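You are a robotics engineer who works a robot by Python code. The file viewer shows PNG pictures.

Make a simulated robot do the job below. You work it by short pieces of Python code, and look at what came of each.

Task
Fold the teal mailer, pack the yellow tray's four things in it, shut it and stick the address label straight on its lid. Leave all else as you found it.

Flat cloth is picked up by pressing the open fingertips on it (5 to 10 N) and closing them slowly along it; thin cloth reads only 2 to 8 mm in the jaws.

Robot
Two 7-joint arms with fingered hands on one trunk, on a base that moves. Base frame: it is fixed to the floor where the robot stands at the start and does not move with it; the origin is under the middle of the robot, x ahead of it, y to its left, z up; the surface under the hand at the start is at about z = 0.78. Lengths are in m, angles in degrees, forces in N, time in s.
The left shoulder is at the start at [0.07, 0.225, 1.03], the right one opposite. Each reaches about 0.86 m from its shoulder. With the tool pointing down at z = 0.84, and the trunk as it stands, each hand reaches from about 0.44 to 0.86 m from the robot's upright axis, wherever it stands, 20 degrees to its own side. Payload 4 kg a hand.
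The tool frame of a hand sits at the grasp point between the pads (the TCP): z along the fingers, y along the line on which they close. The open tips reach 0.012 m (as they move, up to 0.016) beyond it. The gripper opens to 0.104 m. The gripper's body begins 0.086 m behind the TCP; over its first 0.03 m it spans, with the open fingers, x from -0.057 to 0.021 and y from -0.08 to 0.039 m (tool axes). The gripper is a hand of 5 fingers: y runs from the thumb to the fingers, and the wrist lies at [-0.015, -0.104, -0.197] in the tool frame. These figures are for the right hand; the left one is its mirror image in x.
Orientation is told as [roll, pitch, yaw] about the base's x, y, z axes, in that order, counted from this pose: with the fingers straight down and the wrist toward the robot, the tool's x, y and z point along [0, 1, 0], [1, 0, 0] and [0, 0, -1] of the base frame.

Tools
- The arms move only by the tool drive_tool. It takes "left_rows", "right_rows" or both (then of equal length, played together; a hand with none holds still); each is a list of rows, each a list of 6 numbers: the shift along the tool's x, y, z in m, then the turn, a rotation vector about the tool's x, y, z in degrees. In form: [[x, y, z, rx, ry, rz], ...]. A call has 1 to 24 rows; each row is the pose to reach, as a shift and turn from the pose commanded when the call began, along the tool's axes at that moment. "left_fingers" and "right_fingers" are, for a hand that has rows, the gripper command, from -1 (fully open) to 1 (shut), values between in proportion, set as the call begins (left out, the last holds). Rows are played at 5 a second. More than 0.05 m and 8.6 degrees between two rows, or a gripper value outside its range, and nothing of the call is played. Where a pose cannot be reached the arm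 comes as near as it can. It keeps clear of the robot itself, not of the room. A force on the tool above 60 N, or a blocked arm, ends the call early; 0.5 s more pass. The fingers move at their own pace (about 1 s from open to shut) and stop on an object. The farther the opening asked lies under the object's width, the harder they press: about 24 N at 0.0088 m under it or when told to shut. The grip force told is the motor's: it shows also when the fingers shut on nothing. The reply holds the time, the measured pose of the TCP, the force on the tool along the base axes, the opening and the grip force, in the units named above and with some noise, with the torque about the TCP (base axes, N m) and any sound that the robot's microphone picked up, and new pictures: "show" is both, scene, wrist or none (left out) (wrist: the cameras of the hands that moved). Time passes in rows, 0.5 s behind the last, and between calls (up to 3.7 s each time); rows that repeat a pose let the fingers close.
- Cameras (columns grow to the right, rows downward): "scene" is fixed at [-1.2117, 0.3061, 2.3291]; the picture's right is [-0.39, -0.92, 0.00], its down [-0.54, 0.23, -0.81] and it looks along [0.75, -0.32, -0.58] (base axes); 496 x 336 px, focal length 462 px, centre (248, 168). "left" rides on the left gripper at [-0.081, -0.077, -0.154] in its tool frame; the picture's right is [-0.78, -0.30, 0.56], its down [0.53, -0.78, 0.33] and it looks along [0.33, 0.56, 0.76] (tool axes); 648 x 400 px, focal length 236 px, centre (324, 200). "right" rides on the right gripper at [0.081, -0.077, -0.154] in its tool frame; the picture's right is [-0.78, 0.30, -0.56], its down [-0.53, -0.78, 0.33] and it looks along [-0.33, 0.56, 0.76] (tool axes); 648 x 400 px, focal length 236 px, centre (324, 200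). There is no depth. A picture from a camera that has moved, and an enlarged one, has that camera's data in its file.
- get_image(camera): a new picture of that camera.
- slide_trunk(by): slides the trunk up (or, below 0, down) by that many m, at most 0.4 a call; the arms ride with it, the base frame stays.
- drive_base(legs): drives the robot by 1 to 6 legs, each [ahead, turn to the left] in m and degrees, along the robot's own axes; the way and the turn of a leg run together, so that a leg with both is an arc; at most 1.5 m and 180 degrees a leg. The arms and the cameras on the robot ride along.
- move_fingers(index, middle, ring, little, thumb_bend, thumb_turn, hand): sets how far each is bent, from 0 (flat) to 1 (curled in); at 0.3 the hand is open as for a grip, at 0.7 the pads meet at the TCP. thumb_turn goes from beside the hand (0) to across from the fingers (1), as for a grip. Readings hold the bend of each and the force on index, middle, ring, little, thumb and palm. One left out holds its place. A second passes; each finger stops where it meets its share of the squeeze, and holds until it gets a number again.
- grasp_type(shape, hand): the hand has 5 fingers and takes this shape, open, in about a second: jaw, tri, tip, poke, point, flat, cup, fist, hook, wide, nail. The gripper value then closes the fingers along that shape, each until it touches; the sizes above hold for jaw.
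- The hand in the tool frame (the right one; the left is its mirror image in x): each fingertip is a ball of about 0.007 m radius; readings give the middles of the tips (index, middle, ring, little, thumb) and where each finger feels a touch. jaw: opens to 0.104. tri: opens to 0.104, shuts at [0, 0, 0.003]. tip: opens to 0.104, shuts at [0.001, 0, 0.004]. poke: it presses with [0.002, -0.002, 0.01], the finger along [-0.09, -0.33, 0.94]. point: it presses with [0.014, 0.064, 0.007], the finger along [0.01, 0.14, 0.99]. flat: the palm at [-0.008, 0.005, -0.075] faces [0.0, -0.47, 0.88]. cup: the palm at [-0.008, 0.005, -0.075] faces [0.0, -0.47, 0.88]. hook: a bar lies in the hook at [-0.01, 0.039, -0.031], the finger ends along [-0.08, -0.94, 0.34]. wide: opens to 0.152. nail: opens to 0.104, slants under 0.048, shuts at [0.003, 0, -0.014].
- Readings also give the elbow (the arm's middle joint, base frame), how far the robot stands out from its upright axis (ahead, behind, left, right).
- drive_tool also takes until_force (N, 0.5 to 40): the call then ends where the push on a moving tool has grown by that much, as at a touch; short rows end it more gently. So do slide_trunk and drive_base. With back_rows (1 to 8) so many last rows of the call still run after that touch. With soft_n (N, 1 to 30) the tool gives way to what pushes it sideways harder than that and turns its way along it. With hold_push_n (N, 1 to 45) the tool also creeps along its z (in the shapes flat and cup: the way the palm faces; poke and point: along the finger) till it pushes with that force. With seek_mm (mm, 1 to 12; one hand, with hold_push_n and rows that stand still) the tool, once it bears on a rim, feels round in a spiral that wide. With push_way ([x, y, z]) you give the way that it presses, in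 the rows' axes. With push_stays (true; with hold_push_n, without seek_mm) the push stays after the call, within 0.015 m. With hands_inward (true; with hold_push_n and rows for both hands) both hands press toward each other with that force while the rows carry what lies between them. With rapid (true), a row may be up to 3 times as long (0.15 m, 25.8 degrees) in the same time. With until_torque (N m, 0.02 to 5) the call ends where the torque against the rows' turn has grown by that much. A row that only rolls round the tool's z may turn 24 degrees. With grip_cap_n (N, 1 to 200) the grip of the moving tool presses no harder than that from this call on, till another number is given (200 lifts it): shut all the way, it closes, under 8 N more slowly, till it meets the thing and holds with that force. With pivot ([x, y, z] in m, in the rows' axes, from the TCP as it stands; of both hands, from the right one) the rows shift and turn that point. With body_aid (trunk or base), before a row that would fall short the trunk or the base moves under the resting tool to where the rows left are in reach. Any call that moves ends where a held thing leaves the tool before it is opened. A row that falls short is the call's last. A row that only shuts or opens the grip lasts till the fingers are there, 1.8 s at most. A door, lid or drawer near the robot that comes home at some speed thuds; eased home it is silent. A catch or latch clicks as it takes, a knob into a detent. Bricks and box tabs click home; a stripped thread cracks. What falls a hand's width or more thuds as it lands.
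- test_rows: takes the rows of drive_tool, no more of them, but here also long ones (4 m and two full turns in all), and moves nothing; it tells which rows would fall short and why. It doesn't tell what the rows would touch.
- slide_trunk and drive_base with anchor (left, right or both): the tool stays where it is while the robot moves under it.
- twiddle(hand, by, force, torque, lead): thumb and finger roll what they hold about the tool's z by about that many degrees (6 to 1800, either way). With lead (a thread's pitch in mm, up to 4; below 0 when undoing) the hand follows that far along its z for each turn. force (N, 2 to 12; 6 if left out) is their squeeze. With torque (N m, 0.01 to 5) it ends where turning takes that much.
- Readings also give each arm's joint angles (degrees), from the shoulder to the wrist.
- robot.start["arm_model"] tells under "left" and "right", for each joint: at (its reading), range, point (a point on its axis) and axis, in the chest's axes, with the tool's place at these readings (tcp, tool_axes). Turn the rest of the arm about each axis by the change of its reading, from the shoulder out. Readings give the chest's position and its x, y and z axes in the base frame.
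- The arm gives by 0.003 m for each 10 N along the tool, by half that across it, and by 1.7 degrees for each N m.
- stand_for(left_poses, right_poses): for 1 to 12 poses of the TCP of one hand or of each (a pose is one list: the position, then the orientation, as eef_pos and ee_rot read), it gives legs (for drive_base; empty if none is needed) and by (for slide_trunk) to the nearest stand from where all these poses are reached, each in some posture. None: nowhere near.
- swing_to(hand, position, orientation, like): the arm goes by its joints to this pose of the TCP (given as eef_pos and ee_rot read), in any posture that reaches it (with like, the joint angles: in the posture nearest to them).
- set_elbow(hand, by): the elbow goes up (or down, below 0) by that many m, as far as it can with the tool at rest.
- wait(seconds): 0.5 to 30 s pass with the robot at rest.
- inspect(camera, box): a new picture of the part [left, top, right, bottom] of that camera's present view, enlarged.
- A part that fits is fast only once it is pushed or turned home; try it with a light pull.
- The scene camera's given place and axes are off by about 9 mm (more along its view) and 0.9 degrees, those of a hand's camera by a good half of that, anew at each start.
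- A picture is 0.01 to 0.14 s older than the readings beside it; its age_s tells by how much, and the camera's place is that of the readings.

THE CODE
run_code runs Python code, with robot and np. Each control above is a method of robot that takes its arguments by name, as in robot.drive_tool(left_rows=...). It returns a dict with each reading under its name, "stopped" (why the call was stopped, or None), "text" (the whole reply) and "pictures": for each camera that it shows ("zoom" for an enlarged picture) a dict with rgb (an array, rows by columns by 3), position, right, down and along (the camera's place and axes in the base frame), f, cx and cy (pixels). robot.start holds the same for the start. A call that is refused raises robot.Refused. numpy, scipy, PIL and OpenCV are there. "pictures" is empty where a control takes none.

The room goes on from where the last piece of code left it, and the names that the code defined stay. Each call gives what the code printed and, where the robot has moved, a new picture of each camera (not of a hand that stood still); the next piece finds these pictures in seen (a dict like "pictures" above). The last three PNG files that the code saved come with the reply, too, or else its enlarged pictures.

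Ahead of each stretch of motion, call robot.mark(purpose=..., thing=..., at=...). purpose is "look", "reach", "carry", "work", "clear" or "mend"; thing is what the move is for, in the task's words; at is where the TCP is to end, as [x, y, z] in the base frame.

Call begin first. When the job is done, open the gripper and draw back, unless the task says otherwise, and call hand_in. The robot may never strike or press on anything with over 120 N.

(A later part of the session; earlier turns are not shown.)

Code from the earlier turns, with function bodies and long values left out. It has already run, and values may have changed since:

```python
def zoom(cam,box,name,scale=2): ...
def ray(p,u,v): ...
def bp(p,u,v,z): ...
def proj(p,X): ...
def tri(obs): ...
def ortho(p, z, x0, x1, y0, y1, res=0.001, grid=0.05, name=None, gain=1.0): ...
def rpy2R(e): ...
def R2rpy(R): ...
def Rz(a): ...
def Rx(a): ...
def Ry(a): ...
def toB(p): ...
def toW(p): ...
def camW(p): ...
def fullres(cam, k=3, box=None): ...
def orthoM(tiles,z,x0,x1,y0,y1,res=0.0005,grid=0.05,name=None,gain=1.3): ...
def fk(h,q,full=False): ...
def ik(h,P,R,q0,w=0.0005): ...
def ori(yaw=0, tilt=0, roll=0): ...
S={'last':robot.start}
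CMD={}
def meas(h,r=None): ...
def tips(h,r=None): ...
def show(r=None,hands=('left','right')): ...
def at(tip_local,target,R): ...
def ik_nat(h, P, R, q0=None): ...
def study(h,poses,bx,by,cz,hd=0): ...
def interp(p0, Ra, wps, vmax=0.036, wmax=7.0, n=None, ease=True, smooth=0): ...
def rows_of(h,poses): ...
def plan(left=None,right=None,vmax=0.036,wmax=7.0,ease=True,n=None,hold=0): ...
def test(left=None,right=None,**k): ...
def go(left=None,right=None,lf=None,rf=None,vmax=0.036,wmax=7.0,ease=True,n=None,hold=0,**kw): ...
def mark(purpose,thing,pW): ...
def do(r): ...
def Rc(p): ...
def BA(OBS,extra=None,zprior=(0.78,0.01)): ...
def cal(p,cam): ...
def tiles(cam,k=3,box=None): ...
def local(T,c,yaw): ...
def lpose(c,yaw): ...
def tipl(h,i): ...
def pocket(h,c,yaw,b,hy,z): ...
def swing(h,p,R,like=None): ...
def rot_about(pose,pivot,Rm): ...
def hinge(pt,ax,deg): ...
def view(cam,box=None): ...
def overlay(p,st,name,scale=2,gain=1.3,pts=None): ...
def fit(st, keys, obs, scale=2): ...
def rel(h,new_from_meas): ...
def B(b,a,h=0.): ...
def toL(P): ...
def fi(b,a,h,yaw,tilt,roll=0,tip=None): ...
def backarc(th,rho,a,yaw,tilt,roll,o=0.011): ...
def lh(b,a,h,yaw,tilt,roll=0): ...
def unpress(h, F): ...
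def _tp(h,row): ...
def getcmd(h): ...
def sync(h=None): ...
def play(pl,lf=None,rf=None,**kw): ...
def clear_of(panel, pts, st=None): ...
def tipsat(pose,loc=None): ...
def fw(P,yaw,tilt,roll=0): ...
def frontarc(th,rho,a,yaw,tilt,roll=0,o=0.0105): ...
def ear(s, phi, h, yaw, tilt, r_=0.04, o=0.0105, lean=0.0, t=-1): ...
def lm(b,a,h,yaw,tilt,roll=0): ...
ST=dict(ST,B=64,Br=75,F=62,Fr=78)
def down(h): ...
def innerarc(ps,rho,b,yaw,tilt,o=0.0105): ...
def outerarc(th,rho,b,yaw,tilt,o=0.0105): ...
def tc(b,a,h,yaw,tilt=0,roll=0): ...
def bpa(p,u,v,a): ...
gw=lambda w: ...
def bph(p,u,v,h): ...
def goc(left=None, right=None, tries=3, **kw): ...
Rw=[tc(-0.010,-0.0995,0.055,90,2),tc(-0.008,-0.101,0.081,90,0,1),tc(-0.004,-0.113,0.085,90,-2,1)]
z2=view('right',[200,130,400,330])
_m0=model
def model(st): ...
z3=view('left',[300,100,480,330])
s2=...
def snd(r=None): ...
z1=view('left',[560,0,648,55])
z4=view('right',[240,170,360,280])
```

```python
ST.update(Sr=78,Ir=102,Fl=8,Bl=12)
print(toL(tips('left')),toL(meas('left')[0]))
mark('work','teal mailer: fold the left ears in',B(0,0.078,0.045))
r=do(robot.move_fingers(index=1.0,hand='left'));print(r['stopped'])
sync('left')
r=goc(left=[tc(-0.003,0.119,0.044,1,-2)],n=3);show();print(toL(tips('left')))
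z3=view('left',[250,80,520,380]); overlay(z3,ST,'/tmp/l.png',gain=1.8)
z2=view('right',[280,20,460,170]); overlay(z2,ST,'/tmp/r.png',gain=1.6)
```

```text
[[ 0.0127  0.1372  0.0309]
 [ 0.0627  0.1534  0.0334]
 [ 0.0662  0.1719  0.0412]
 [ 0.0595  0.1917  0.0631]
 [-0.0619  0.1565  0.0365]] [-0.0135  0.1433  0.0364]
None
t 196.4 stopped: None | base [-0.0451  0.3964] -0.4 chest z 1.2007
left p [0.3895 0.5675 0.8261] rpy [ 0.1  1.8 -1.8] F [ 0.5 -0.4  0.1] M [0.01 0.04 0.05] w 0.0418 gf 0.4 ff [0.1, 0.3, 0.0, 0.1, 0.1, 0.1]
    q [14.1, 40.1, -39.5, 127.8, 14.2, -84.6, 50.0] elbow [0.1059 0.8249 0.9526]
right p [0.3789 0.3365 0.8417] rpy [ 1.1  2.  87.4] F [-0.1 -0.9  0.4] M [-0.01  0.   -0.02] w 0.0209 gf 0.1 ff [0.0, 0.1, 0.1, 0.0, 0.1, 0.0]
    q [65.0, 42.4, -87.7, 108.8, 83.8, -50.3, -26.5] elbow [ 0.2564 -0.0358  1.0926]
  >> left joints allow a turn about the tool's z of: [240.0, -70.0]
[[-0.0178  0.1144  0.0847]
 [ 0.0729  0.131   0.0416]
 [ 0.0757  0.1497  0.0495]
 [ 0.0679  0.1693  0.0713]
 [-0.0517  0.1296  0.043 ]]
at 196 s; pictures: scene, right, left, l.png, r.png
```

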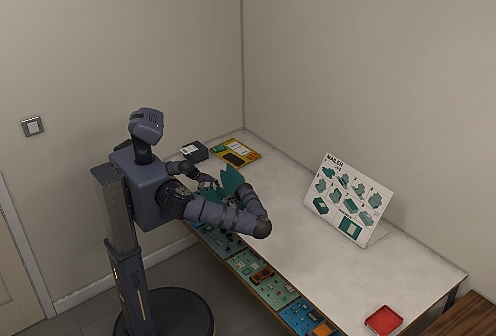

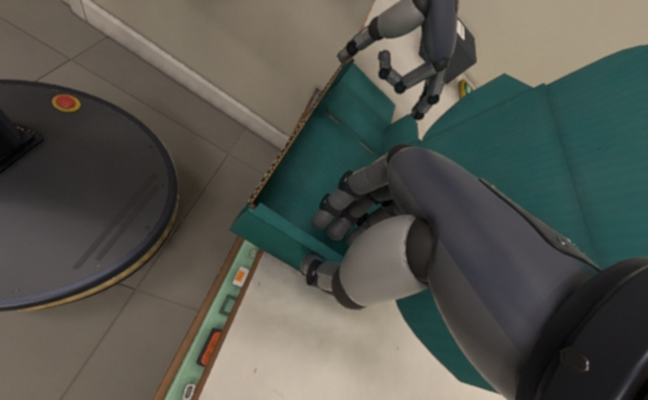

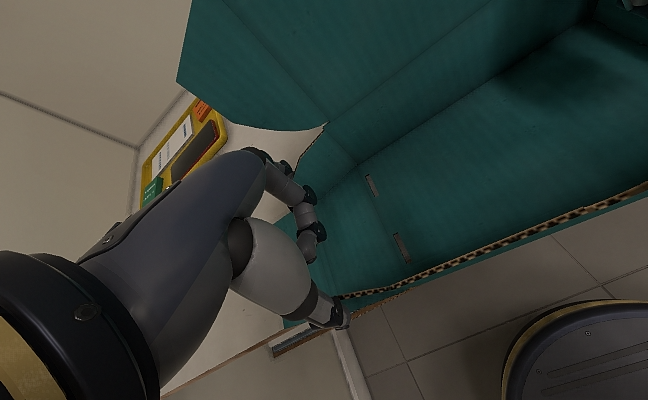

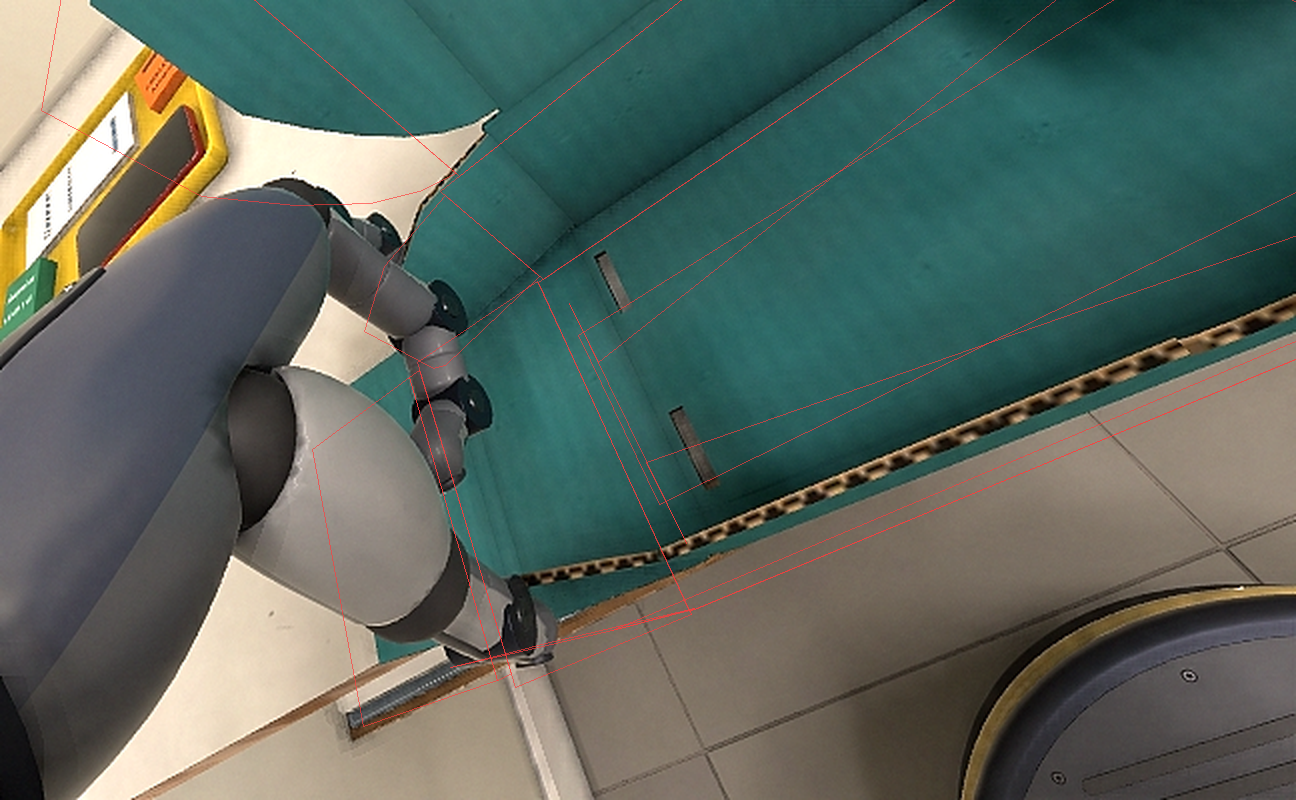

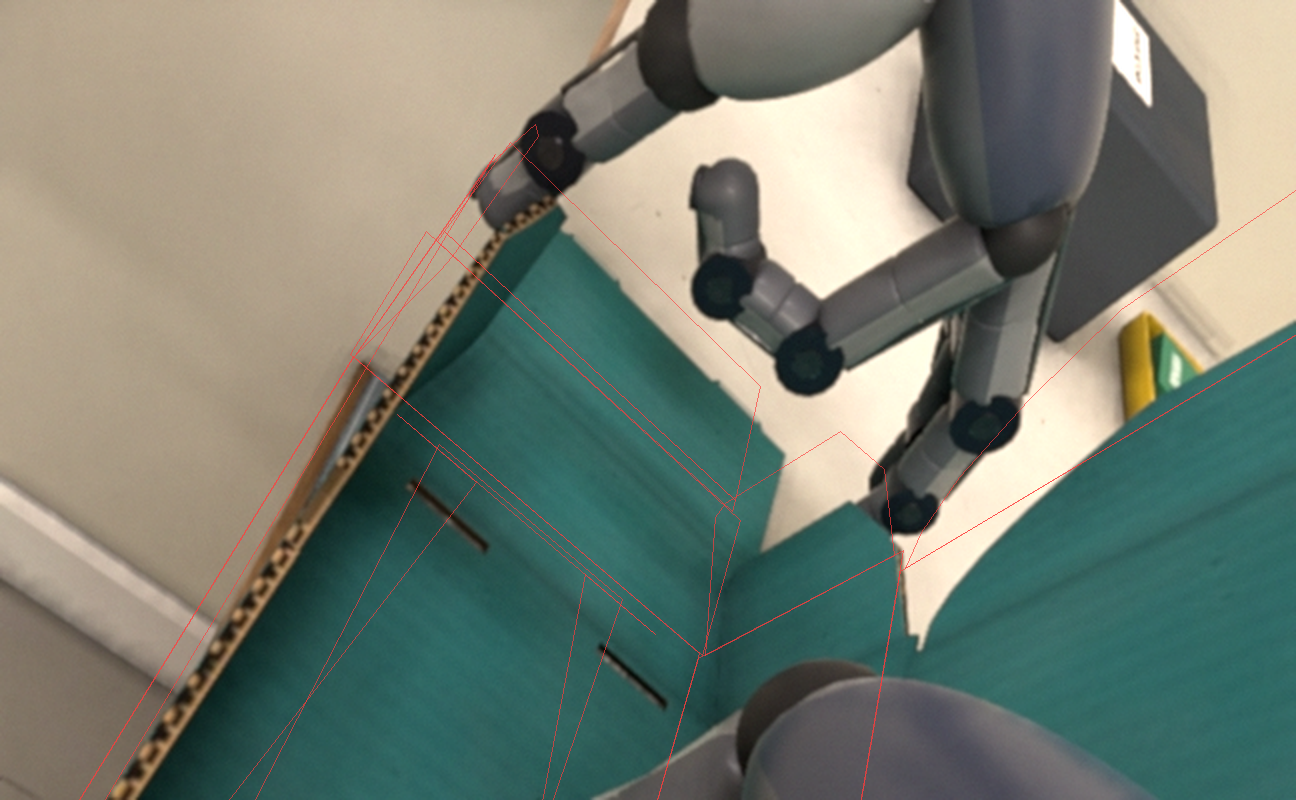

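```python
z4=view('right',[200,130,400,330])
s2=fit(ST,['x','y','yaw'],[(z3,'slots',2,612,282),(z3,'slots',3,694,447),(z2,'slots',3,448,515),(z2,'slots',2,632,676)])
overlay(z4,s2,'/tmp/r.png',gain=1.6)
ST.update({k:s2[k] for k in ['x','y','yaw']});print(toL(tips('right')),toL(tips('left')))
```

```text
{'x': 0.3928, 'y': 0.4295, 'tilt': 0, 'B': 83, 'L': 4.3, 'yaw': -4.8, 'roll': 0, 'Or': 90, 'Br': 90, 'Wr': -10.1, 'F': 89, 'Fr': 90, 'Sr': 78, 'Ir': 102, 'Fl': 8, 'Bl': 12} res [ 2.9 -0.5  2.2 -0.4  2.7 -1.5  2.1 -2.4]
[[-0.0133 -0.0773  0.055 ]
 [ 0.0039 -0.0761  0.0547]
 [ 0.0203 -0.0749  0.0592]
 [ 0.0361 -0.0722  0.0698]
 [-0.0063 -0.1122  0.057 ]] [[-0.0297  0.1328  0.0847]
 [ 0.0604  0.1528  0.0416]
 [ 0.0625  0.1715  0.0495]
 [ 0.054   0.1908  0.0713]
 [-0.0641  0.1467  0.043 ]]
at 196 s; pictures: r.png
```

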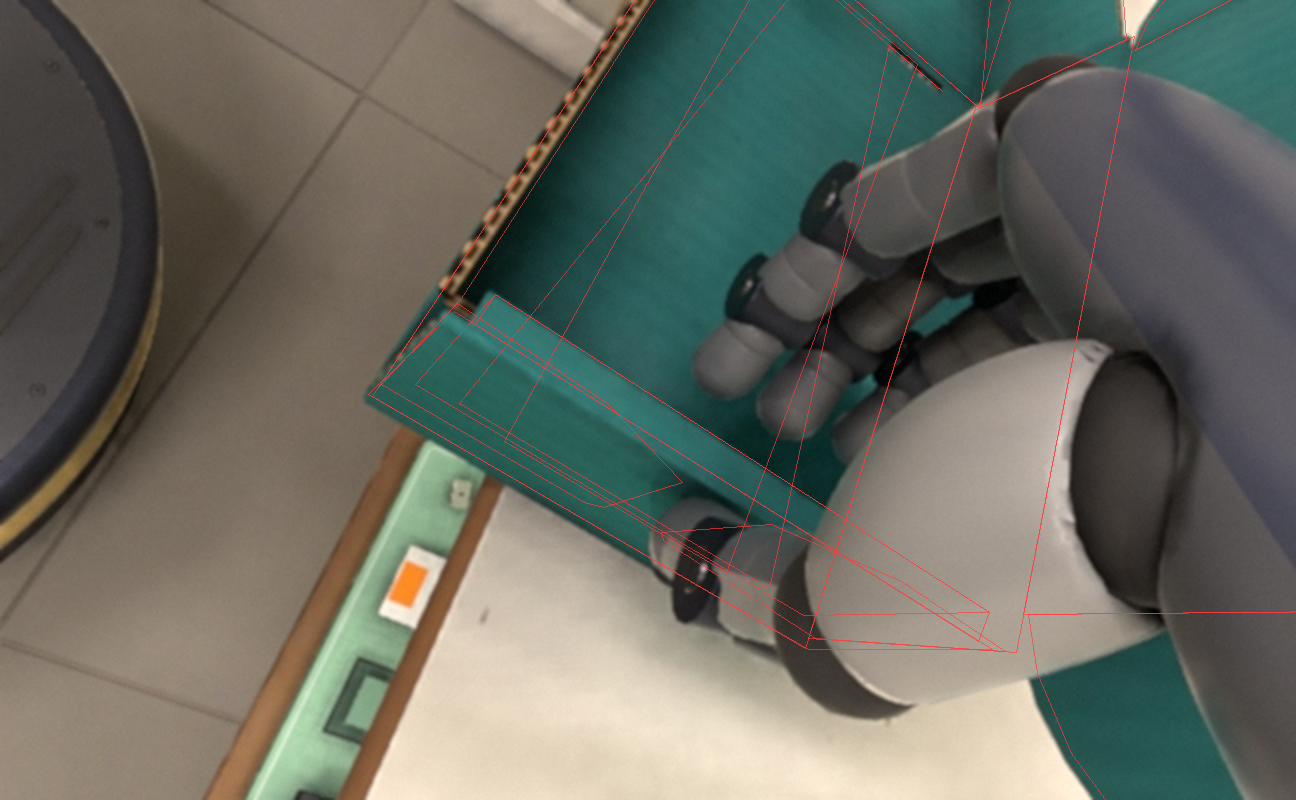

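```python
sync()
pL,RL=CMD['left'];pR,RR=CMD['right']
ST.update(x=0.386,y=0.4295,yaw=-1)
Rw=[(pR+[0,-0.003,0.027],RR),tc(0.0,-0.065,0.088,90,-4,1),tc(0.0,-0.04,0.065,90,-5,1),tc(0.0,-0.04,0.0145,90,-5,1)]
Rr=interp(pR,RR,Rw,vmax=0.025);n=len(Rr)
Ll=interp(pL,RL,[(pL+[-0.018,0,0],RL)],n=4);Ll+=[Ll[-1]]*(n-4)
mark('reach','teal mailer: hold the base',Rw[-1][0])
r=play({'left':Ll,'right':Rr});show()
if r['stopped']:
    r=goc(left=[Ll[-1]],right=Rw[1:] if toL(meas('right')[0])[1]<-0.05 else Rw[2:],vmax=0.025);show()
r=do(robot.drive_tool(right_rows=[[0]*6]*4,hold_push_n=22,push_way=down('right'),push_stays=True));sync('right');show()
print(toL(tips('right')),toL(tips('left')))
z3=view('left',[250,80,520,380]); overlay(z3,ST,'/tmp/l.png',gain=1.8)
z2=view('right',[220,30,480,230]); overlay(z2,ST,'/tmp/r.png',gain=1.6)
```

```text
t 198.3 stopped: None | base [-0.0451  0.3964] -0.4 chest z 1.2008
left p [0.3716 0.5691 0.8264] rpy [ 0.1  1.8 -1.7] F [ 0.2 -0.6  0.4] M [0.   0.   0.01] w 0.0618 gf 0.1 ff [0.0, 0.1, 0.0, 0.0, 0.1, 0.0]
    q [11.7, 41.3, -39.6, 130.8, 12.7, -85.2, 51.3] elbow [0.0948 0.8287 0.954 ]
right p [0.3862 0.3895 0.7967] rpy [ 0.9  4.9 89.1] F [-0.1 -0.5  0.5] M [-0.02  0.01  0.  ] w 0.0209 gf 0.0 ff [0.0, 0.7, 0.1, 0.1, 0.1, 0.1]
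    q [63.2, 30.4, -91.3, 99.3, 77.5, -49.7, -23.2] elbow [0.287  0.0225 1.0692]
  >> right_touch: [-, [-0.0082, 0.015, 0.0123], -, -, -]
  >> left joints allow a turn about the tool's z of: [250.0, -40.0]
  >> right joints allow a turn about the tool's z of: [170.0, -160.0]
t 199.6 stopped: None | base [-0.0451  0.3964] -0.4 chest z 1.2014
left p [0.3709 0.5688 0.8271] rpy [ 0.1  1.6 -1.8] F [0.5 0.2 0.2] M [ 0.03 -0.01 -0.03] w 0.0613 gf 0.0 ff [0.0, 0.3, 0.1, 0.0, 0.0, 0.0]
    q [11.7, 41.2, -39.6, 130.7, 12.7, -85.1, 51.3] elbow [0.0948 0.8287 0.954 ]
right p [0.3844 0.3938 0.7947] rpy [ 0.7  3.9 89.2] F [-0.4 -0.2 23.8] M [ 0.28  0.16 -0.02] w 0.0203 gf 0.1 ff [19.4, 2.8, 0.0, 0.0, 0.0, 0.0]
    q [62.4, 30.1, -90.9, 98.6, 77.8, -48.7, -24.3] elbow [0.2886 0.02   1.0656]
  >> left_mean force: [0.08, 0.02, 0.11]
  >> right_mean force: [0.59, 0.2, 15.17]
  >> right_touch: [[0.009, 0.0135, 0.0115], [-0.0095, 0.0131, 0.0102], -, -, -]
  >> right joints allow a turn about the tool's z of: [120.0, -160.0]
[[-0.0071 -0.0231  0.0089]
 [ 0.0098 -0.0201  0.0074]
 [ 0.026  -0.0177  0.0118]
 [ 0.0418 -0.0152  0.0224]
 [-0.0018 -0.0542  0.0106]] [[-0.0214  0.1347  0.1026]
 [ 0.0578  0.1493  0.0413]
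 [ 0.0619  0.1681  0.0507]
 [ 0.0547  0.188   0.0725]
 [-0.0664  0.1512  0.0433]]
at 200 s; pictures: scene, right, left, l.png, r.png
```

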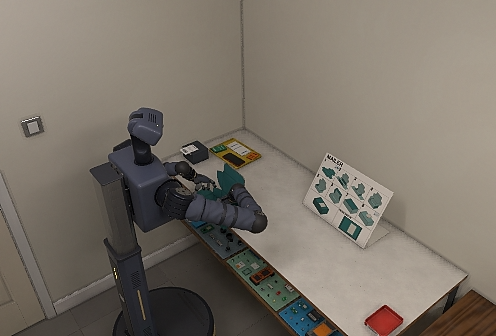

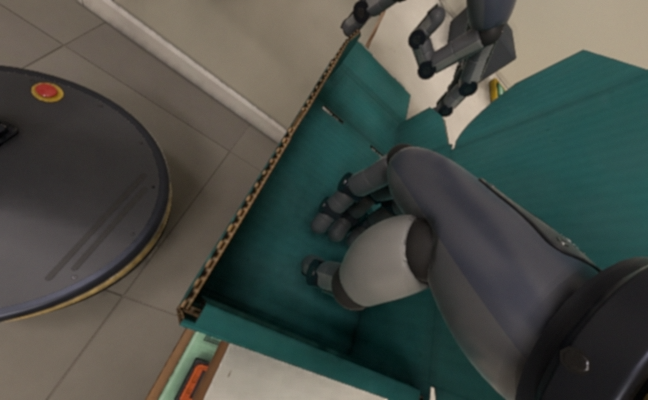

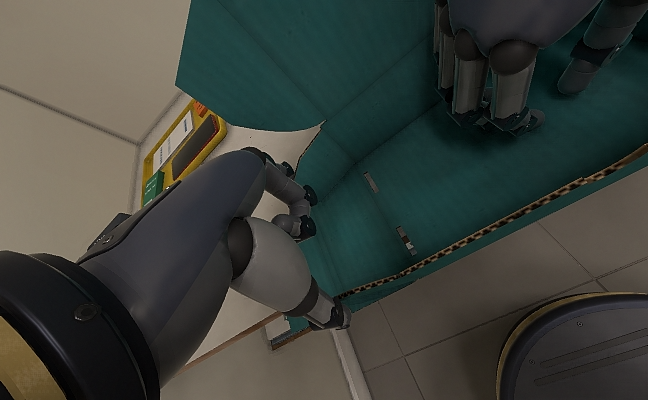

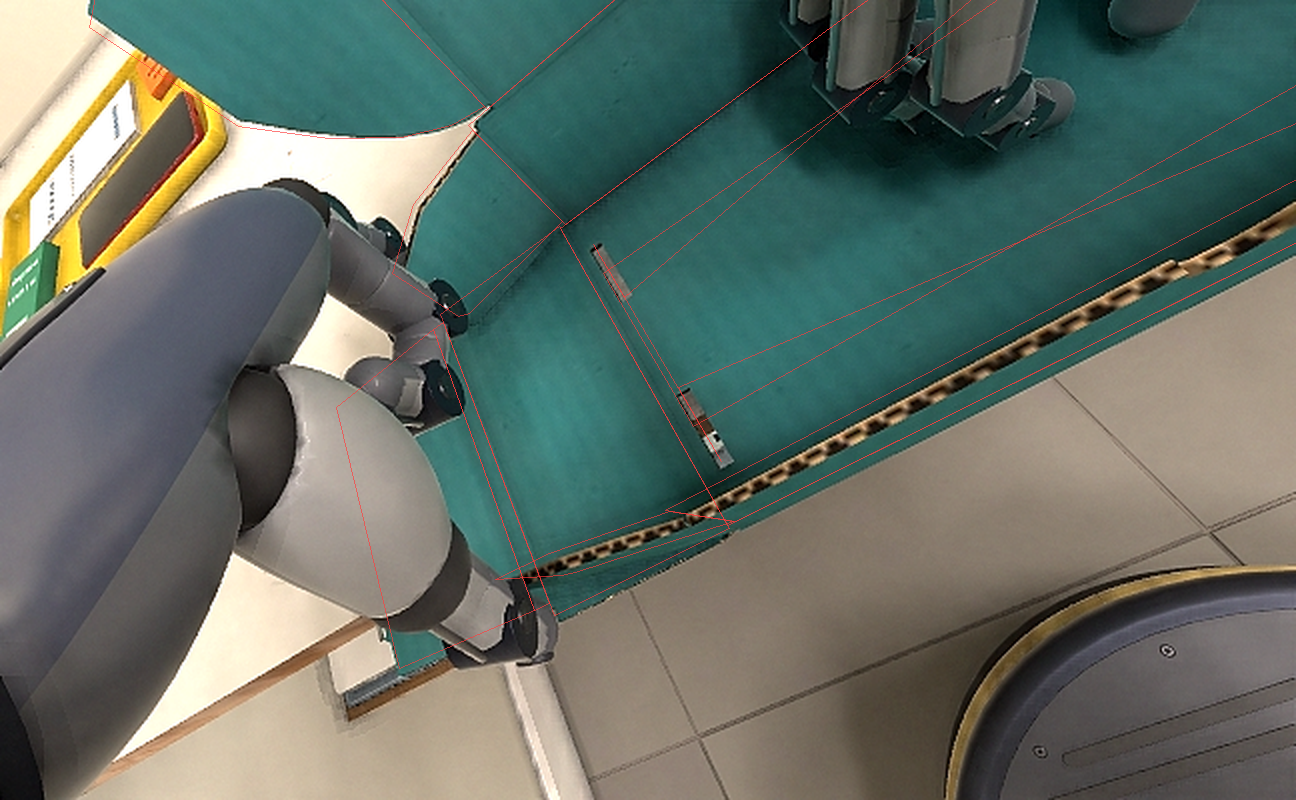

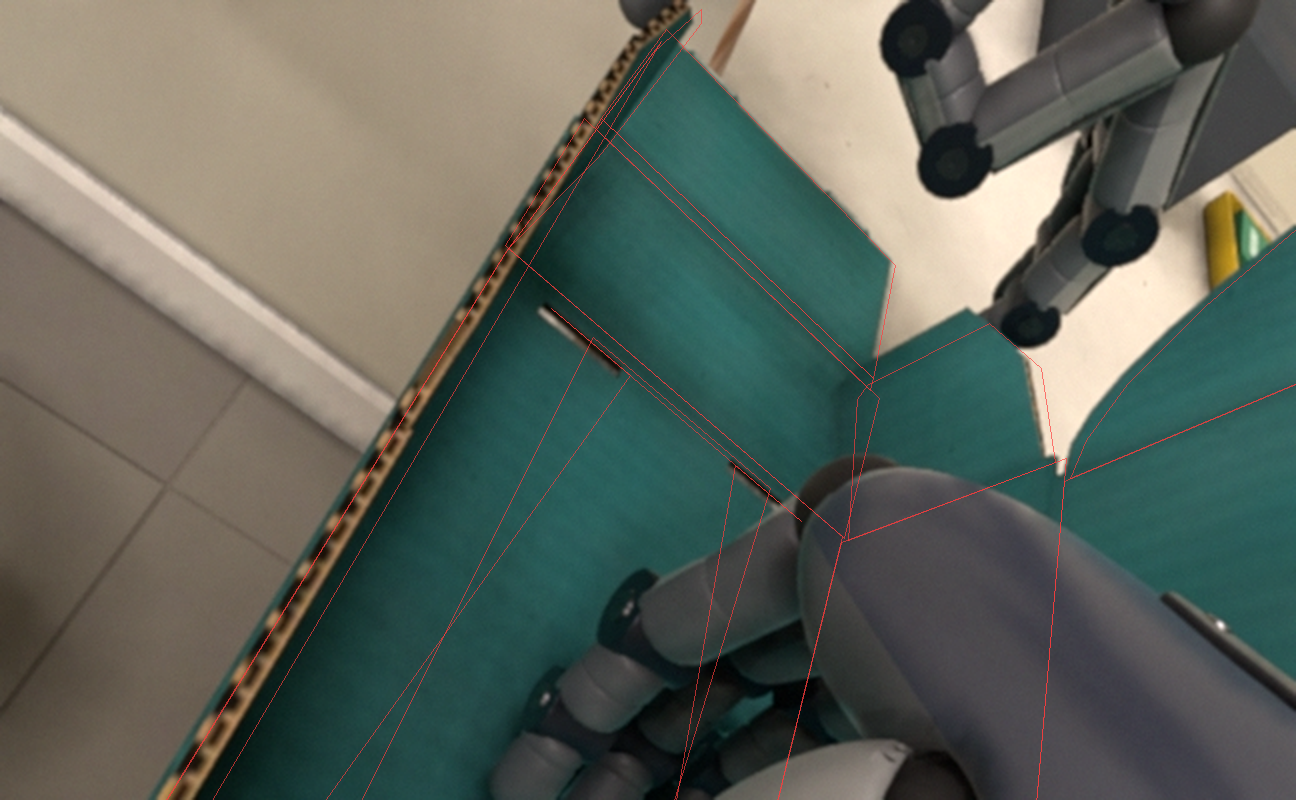

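```python
s2=fit(ST,['x','y','yaw'],[(z3,'slots',2,611,272),(z3,'slots',3,706,428),(z2,'slots',3,583,340),(z2,'slots',2,754,482)])
ST.update({k:s2[k] for k in ['x','y','yaw']})
mark('work','teal mailer: fold the left ears in',B(0,0.075,0.045))
r=goc(left=[tc(-0.005,0.119,0.045,1,-2)],n=3)
r=do(robot.move_fingers(middle=0.48,ring=0.48,little=0.48,thumb_bend=0.48,hand='left'));sync('left');show();print(toL(tips('left')),r['left_bend'])
st=dict(ST);st.update(Fl=70,Bl=70)
z3=view('left',[250,80,520,380]); overlay(z3,st,'/tmp/l.png',gain=1.8)
z2=view('right',[280,0,500,170]); overlay(z2,st,'/tmp/r.png',gain=1.6)
```

```text
{'x': 0.3852, 'y': 0.4269, 'tilt': 0, 'B': 83, 'L': 4.3, 'yaw': 0.4, 'roll': 0, 'Or': 90, 'Br': 90, 'Wr': -10.1, 'F': 89, 'Fr': 90, 'Sr': 78, 'Ir': 102, 'Fl': 8, 'Bl': 12} res [ 0.4  4.7  1.7  1.6 -2.4 -2.   7.6  4.8]
t 202.4 stopped: None | base [-0.0451  0.3964] -0.4 chest z 1.2002
left p [0.377  0.5459 0.8279] rpy [0.1 2.1 1.3] F [-0.3  2.9  0.6] M [-0.02 -0.01 -0.06] w 0.0603 gf 1.9 ff [0.0, 1.0, 0.0, 0.1, 2.4, 0.1]
    q [14.3, 35.4, -41.8, 128.7, 9.3, -90.2, 53.0] elbow [0.1098 0.8009 0.9343]
right p [0.3849 0.3921 0.7956] rpy [ 0.7  3.9 89.2] F [-1.5 -5.2 23.5] M [0.35 0.17 0.07] w 0.0194 gf 0.0 ff [17.0, 6.6, 0.0, 0.0, 0.0, 0.1]
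    q [62.5, 30.5, -90.8, 99.0, 78.0, -48.9, -24.4] elbow [0.2832 0.0216 1.0624]
  >> left_mean force: [2.14, 0.88, -0.11]
  >> left_touch: [-, [0.0053, 0.0354, 0.0061], -, -, [0.0026, -0.0454, -0.0117]]
  >> right_mean force: [-4.74, -0.29, 23.26]
  >> right_touch: [[0.0106, 0.0187, 0.0121], [-0.0092, 0.0154, 0.0125], -, -, -]
[[-0.0107  0.1146  0.1035]
 [ 0.0307  0.1298  0.0375]
 [ 0.0365  0.1473  0.0402]
 [ 0.0338  0.1623  0.0557]
 [-0.0565  0.1259  0.0448]] [1.0, 0.45, 0.41, 0.46, 0.39, 1.0]
at 202 s; pictures: scene, left, l.png, r.png
```

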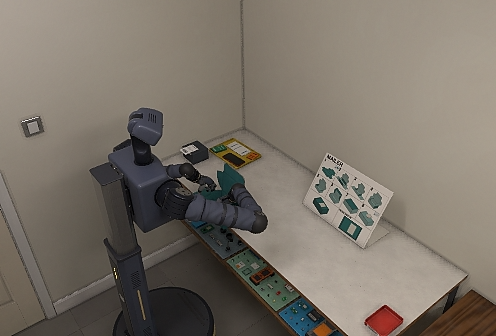

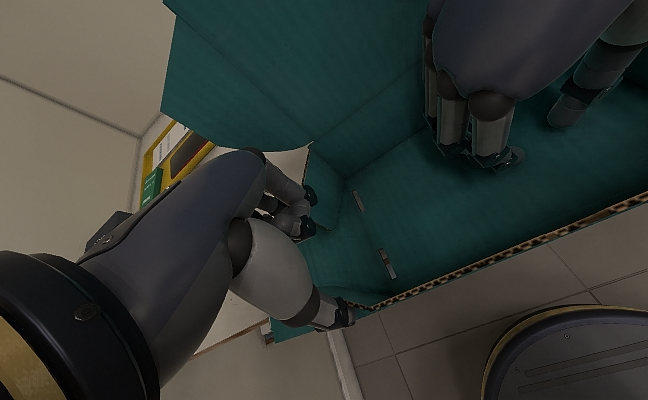

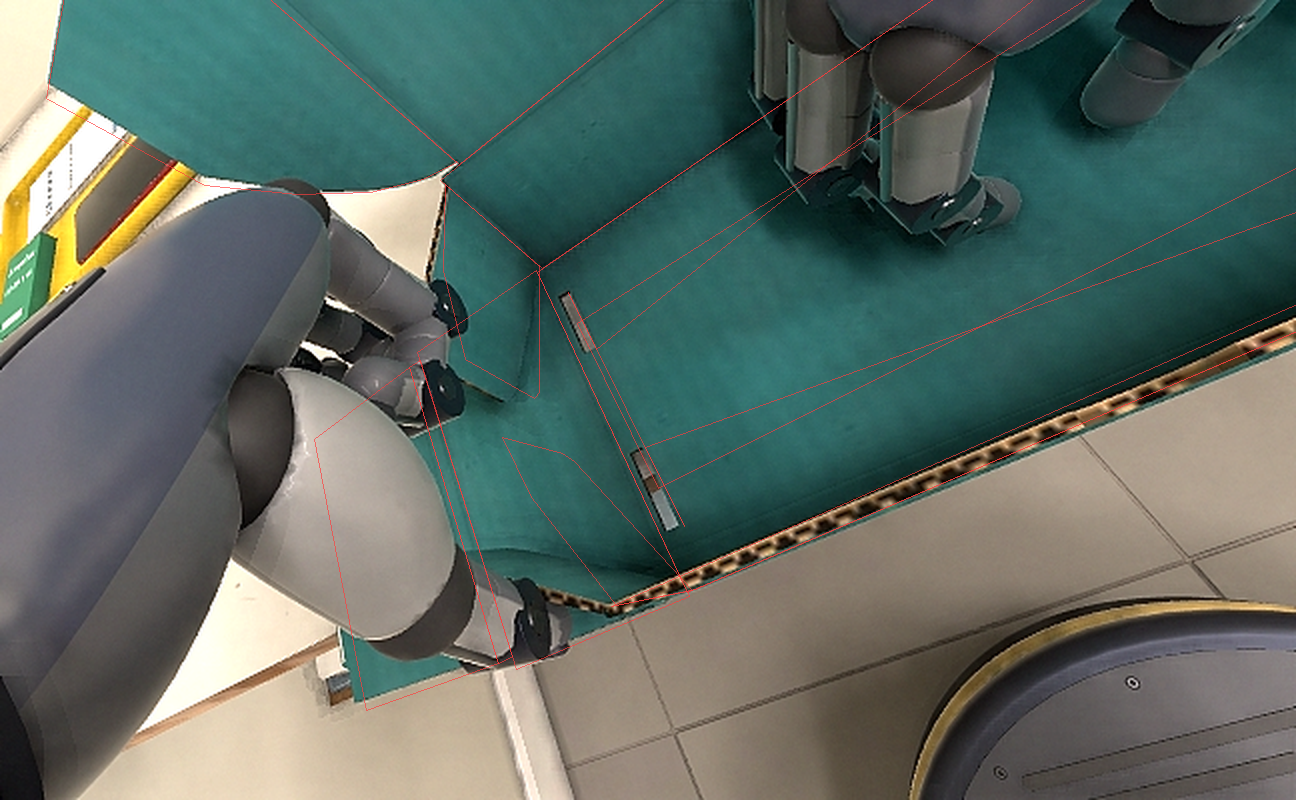

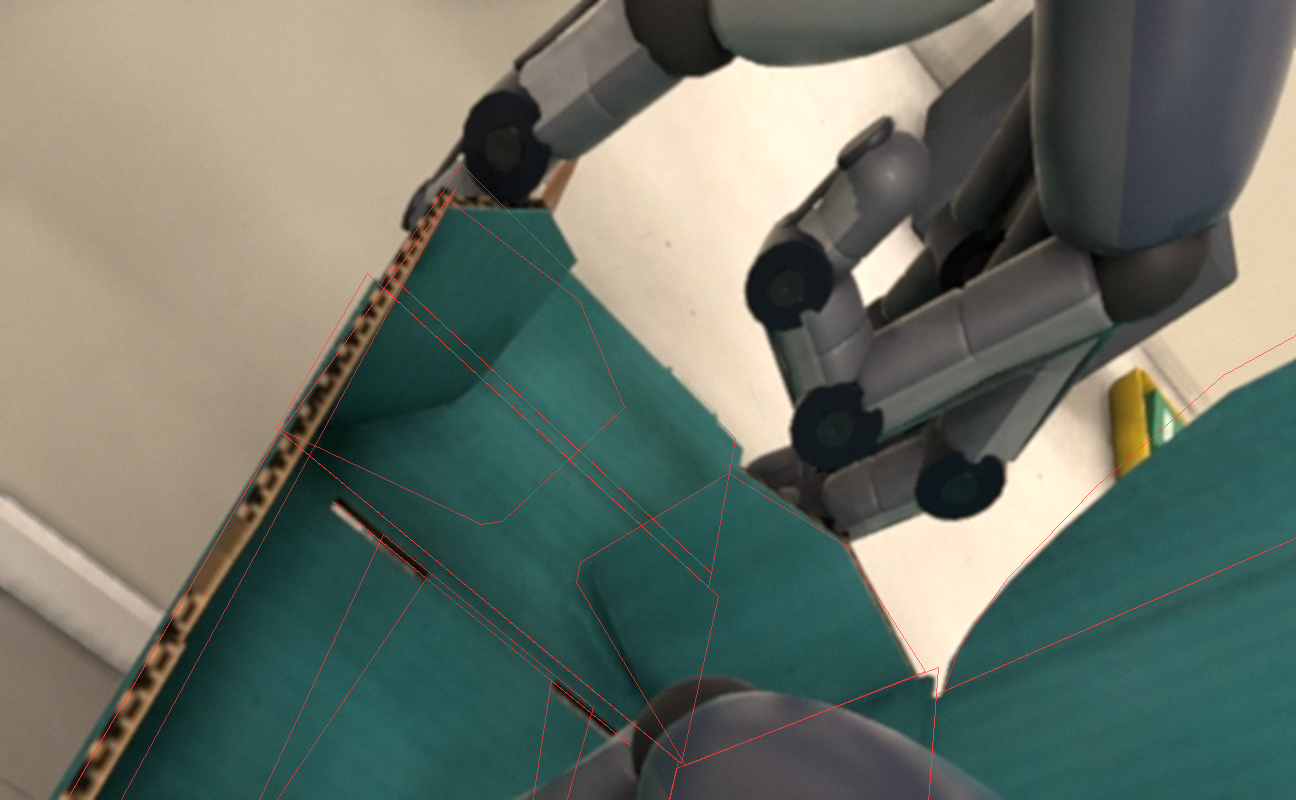

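```python
r=do(robot.move_fingers(middle=0.53,ring=0.55,little=0.55,thumb_bend=0.58,hand='left'));sync('left');show(hands=['left']);print(toL(tips('left')),r['left_bend'])
st=dict(ST);st.update(Fl=70,Bl=70)
z3=view('left',[250,80,520,380]); overlay(z3,st,'/tmp/l.png',gain=1.8)
z2=view('right',[280,0,500,170]); overlay(z2,st,'/tmp/r.png',gain=1.6)
Lp=[tc(0.0,0.095,0.046,1,0),tc(0.001,0.074,0.046,1,1)]
test(left=Lp,vmax=0.012)
```

```text
t 203.6 stopped: None | base [-0.0451  0.3964] -0.4 chest z 1.2001
left p [0.377  0.5458 0.8278] rpy [0.1 2.1 1.3] F [-2.1  2.4 -0.4] M [ 0.01  0.02 -0.03] w 0.0534 gf 1.2 ff [0.0, 0.6, 0.0, 0.1, 1.8, 0.0]
    q [14.3, 35.4, -41.9, 128.7, 9.2, -90.4, 53.1] elbow [0.1115 0.7999 0.9367]
  >> left_mean force: [1.52, 1.79, -0.08]
  >> left_touch: [-, [0.0057, 0.0278, 0.0044], -, -, [-0.0043, -0.0336, 0.0005]]
  >> right_mean force: [-4.38, 0.38, 21.25]
  >> right_touch: [[0.0104, 0.0184, 0.0106], [-0.0094, 0.0161, 0.0109], -, -, -]
[[-0.0107  0.1145  0.1034]
 [ 0.0219  0.1302  0.0406]
 [ 0.0191  0.1471  0.0448]
 [ 0.0217  0.1613  0.0566]
 [-0.0438  0.12    0.044 ]] [1.0, 0.52, 0.55, 0.55, 0.52, 1.0]
5 rows: every row is in reach
left fingertips at the last pose, as now bent (base frame): [[0.575, -0.244, 0.887], [0.6, -0.274, 0.825], [0.616, -0.266, 0.829], [0.63, -0.264, 0.841], [0.574, -0.213, 0.825]]
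at 204 s; pictures: scene, left, l.png, r.png
```

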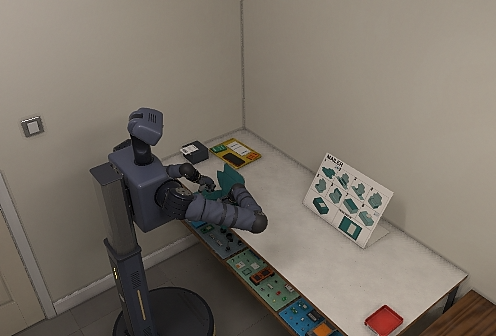

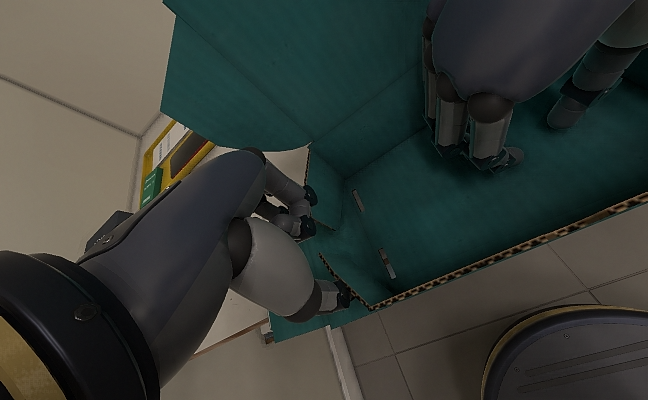

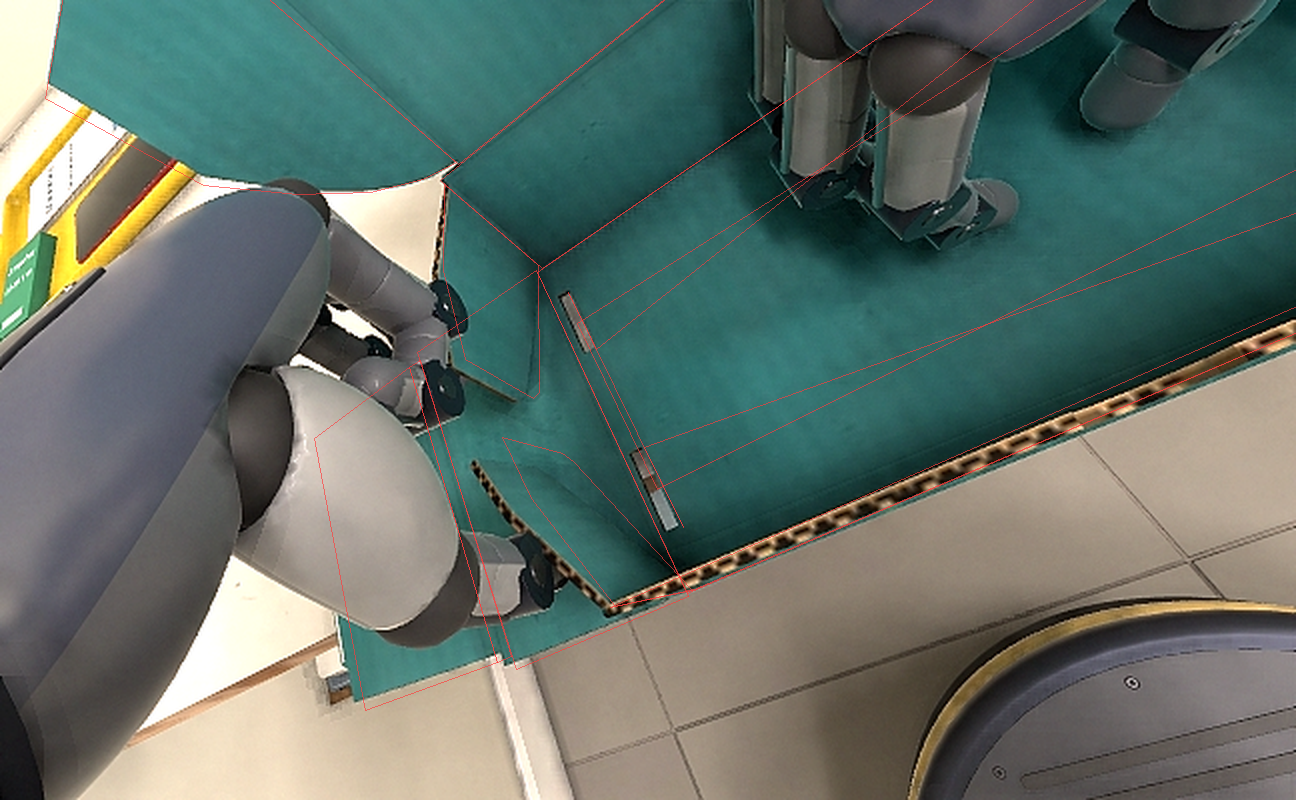

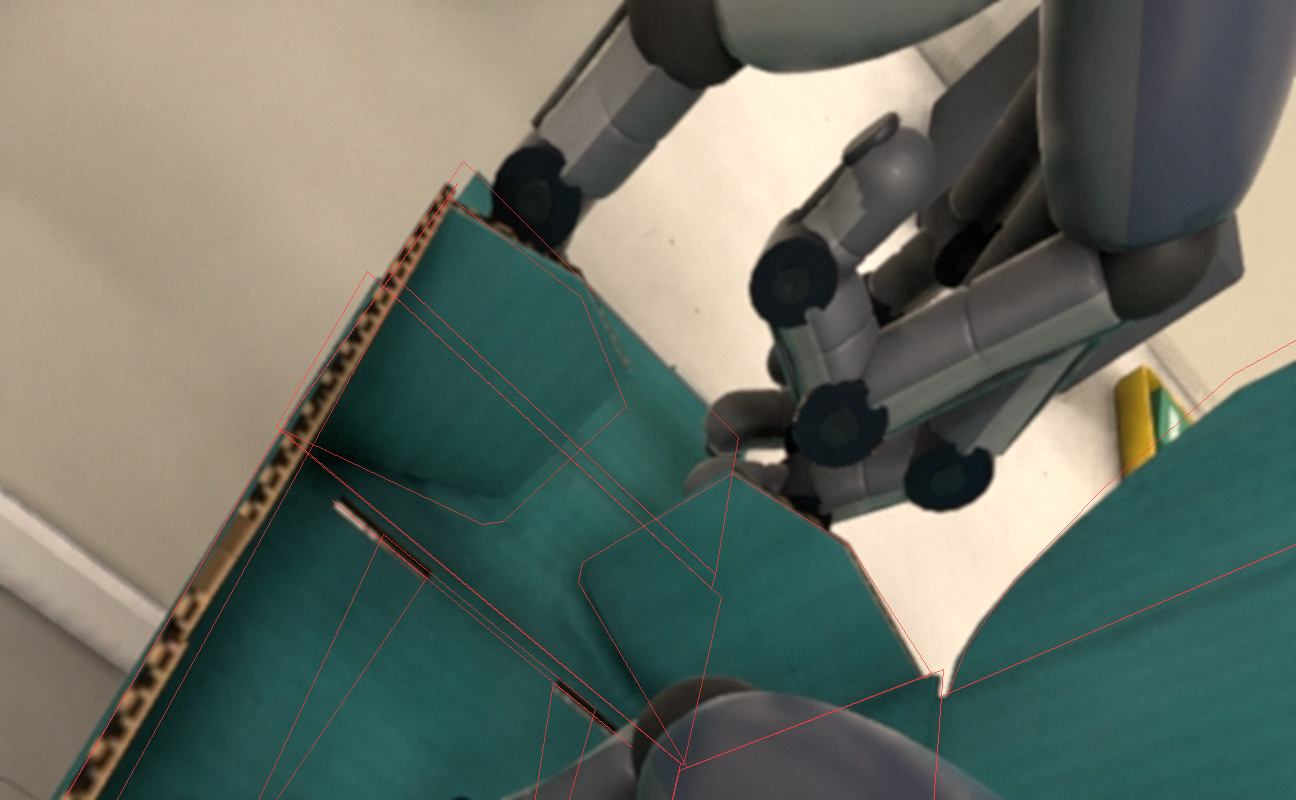

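```python
Lp=[tc(-0.001,0.102,0.045,-3,-1),tc(0.001,0.084,0.045,-5,0)]
r=goc(left=Lp,n=4,ease=False,until_force=7);show(hands=['left']);print(toL(tips('left')),r['left_bend'])
st=dict(ST);st.update(Fl=130,Bl=130)
z3=view('left',[250,80,520,380]); overlay(z3,st,'/tmp/l.png',gain=1.8)
z2=view('right',[260,20,480,220]); overlay(z2,st,'/tmp/r.png',gain=1.6)
```

```text
t 205.5 stopped: None | base [-0.0451  0.3964] -0.4 chest z 1.2002
left p [0.3837 0.5112 0.8295] rpy [ 0.3 -0.2 -4.6] F [0.3 2.9 1.4] M [0.01 0.08 0.  ] w 0.0522 gf 1.9 ff [0.0, 1.2, 0.0, 0.0, 2.1, 0.0]
    q [16.7, 31.7, -45.7, 127.0, 7.0, -88.3, 49.8] elbow [0.1233 0.7841 0.926 ]
  >> left_touch: [-, [0.0062, 0.0502, -0.0127], -, -, [-0.0047, -0.0445, -0.0115]]
  >> right_touch: [[0.0089, 0.0184, 0.0118], [-0.0094, 0.0152, 0.0121], -, -, -]
  >> left joints allow a turn about the tool's z of: [250.0, -60.0]
[[-0.007   0.0802  0.1049]
 [ 0.0291  0.0931  0.0434]
 [ 0.0283  0.1096  0.0476]
 [ 0.0319  0.1234  0.0596]
 [-0.0335  0.0889  0.0445]] [1.0, 0.53, 0.55, 0.55, 0.56, 1.0]
at 205 s; pictures: scene, left, l.png, r.png
```

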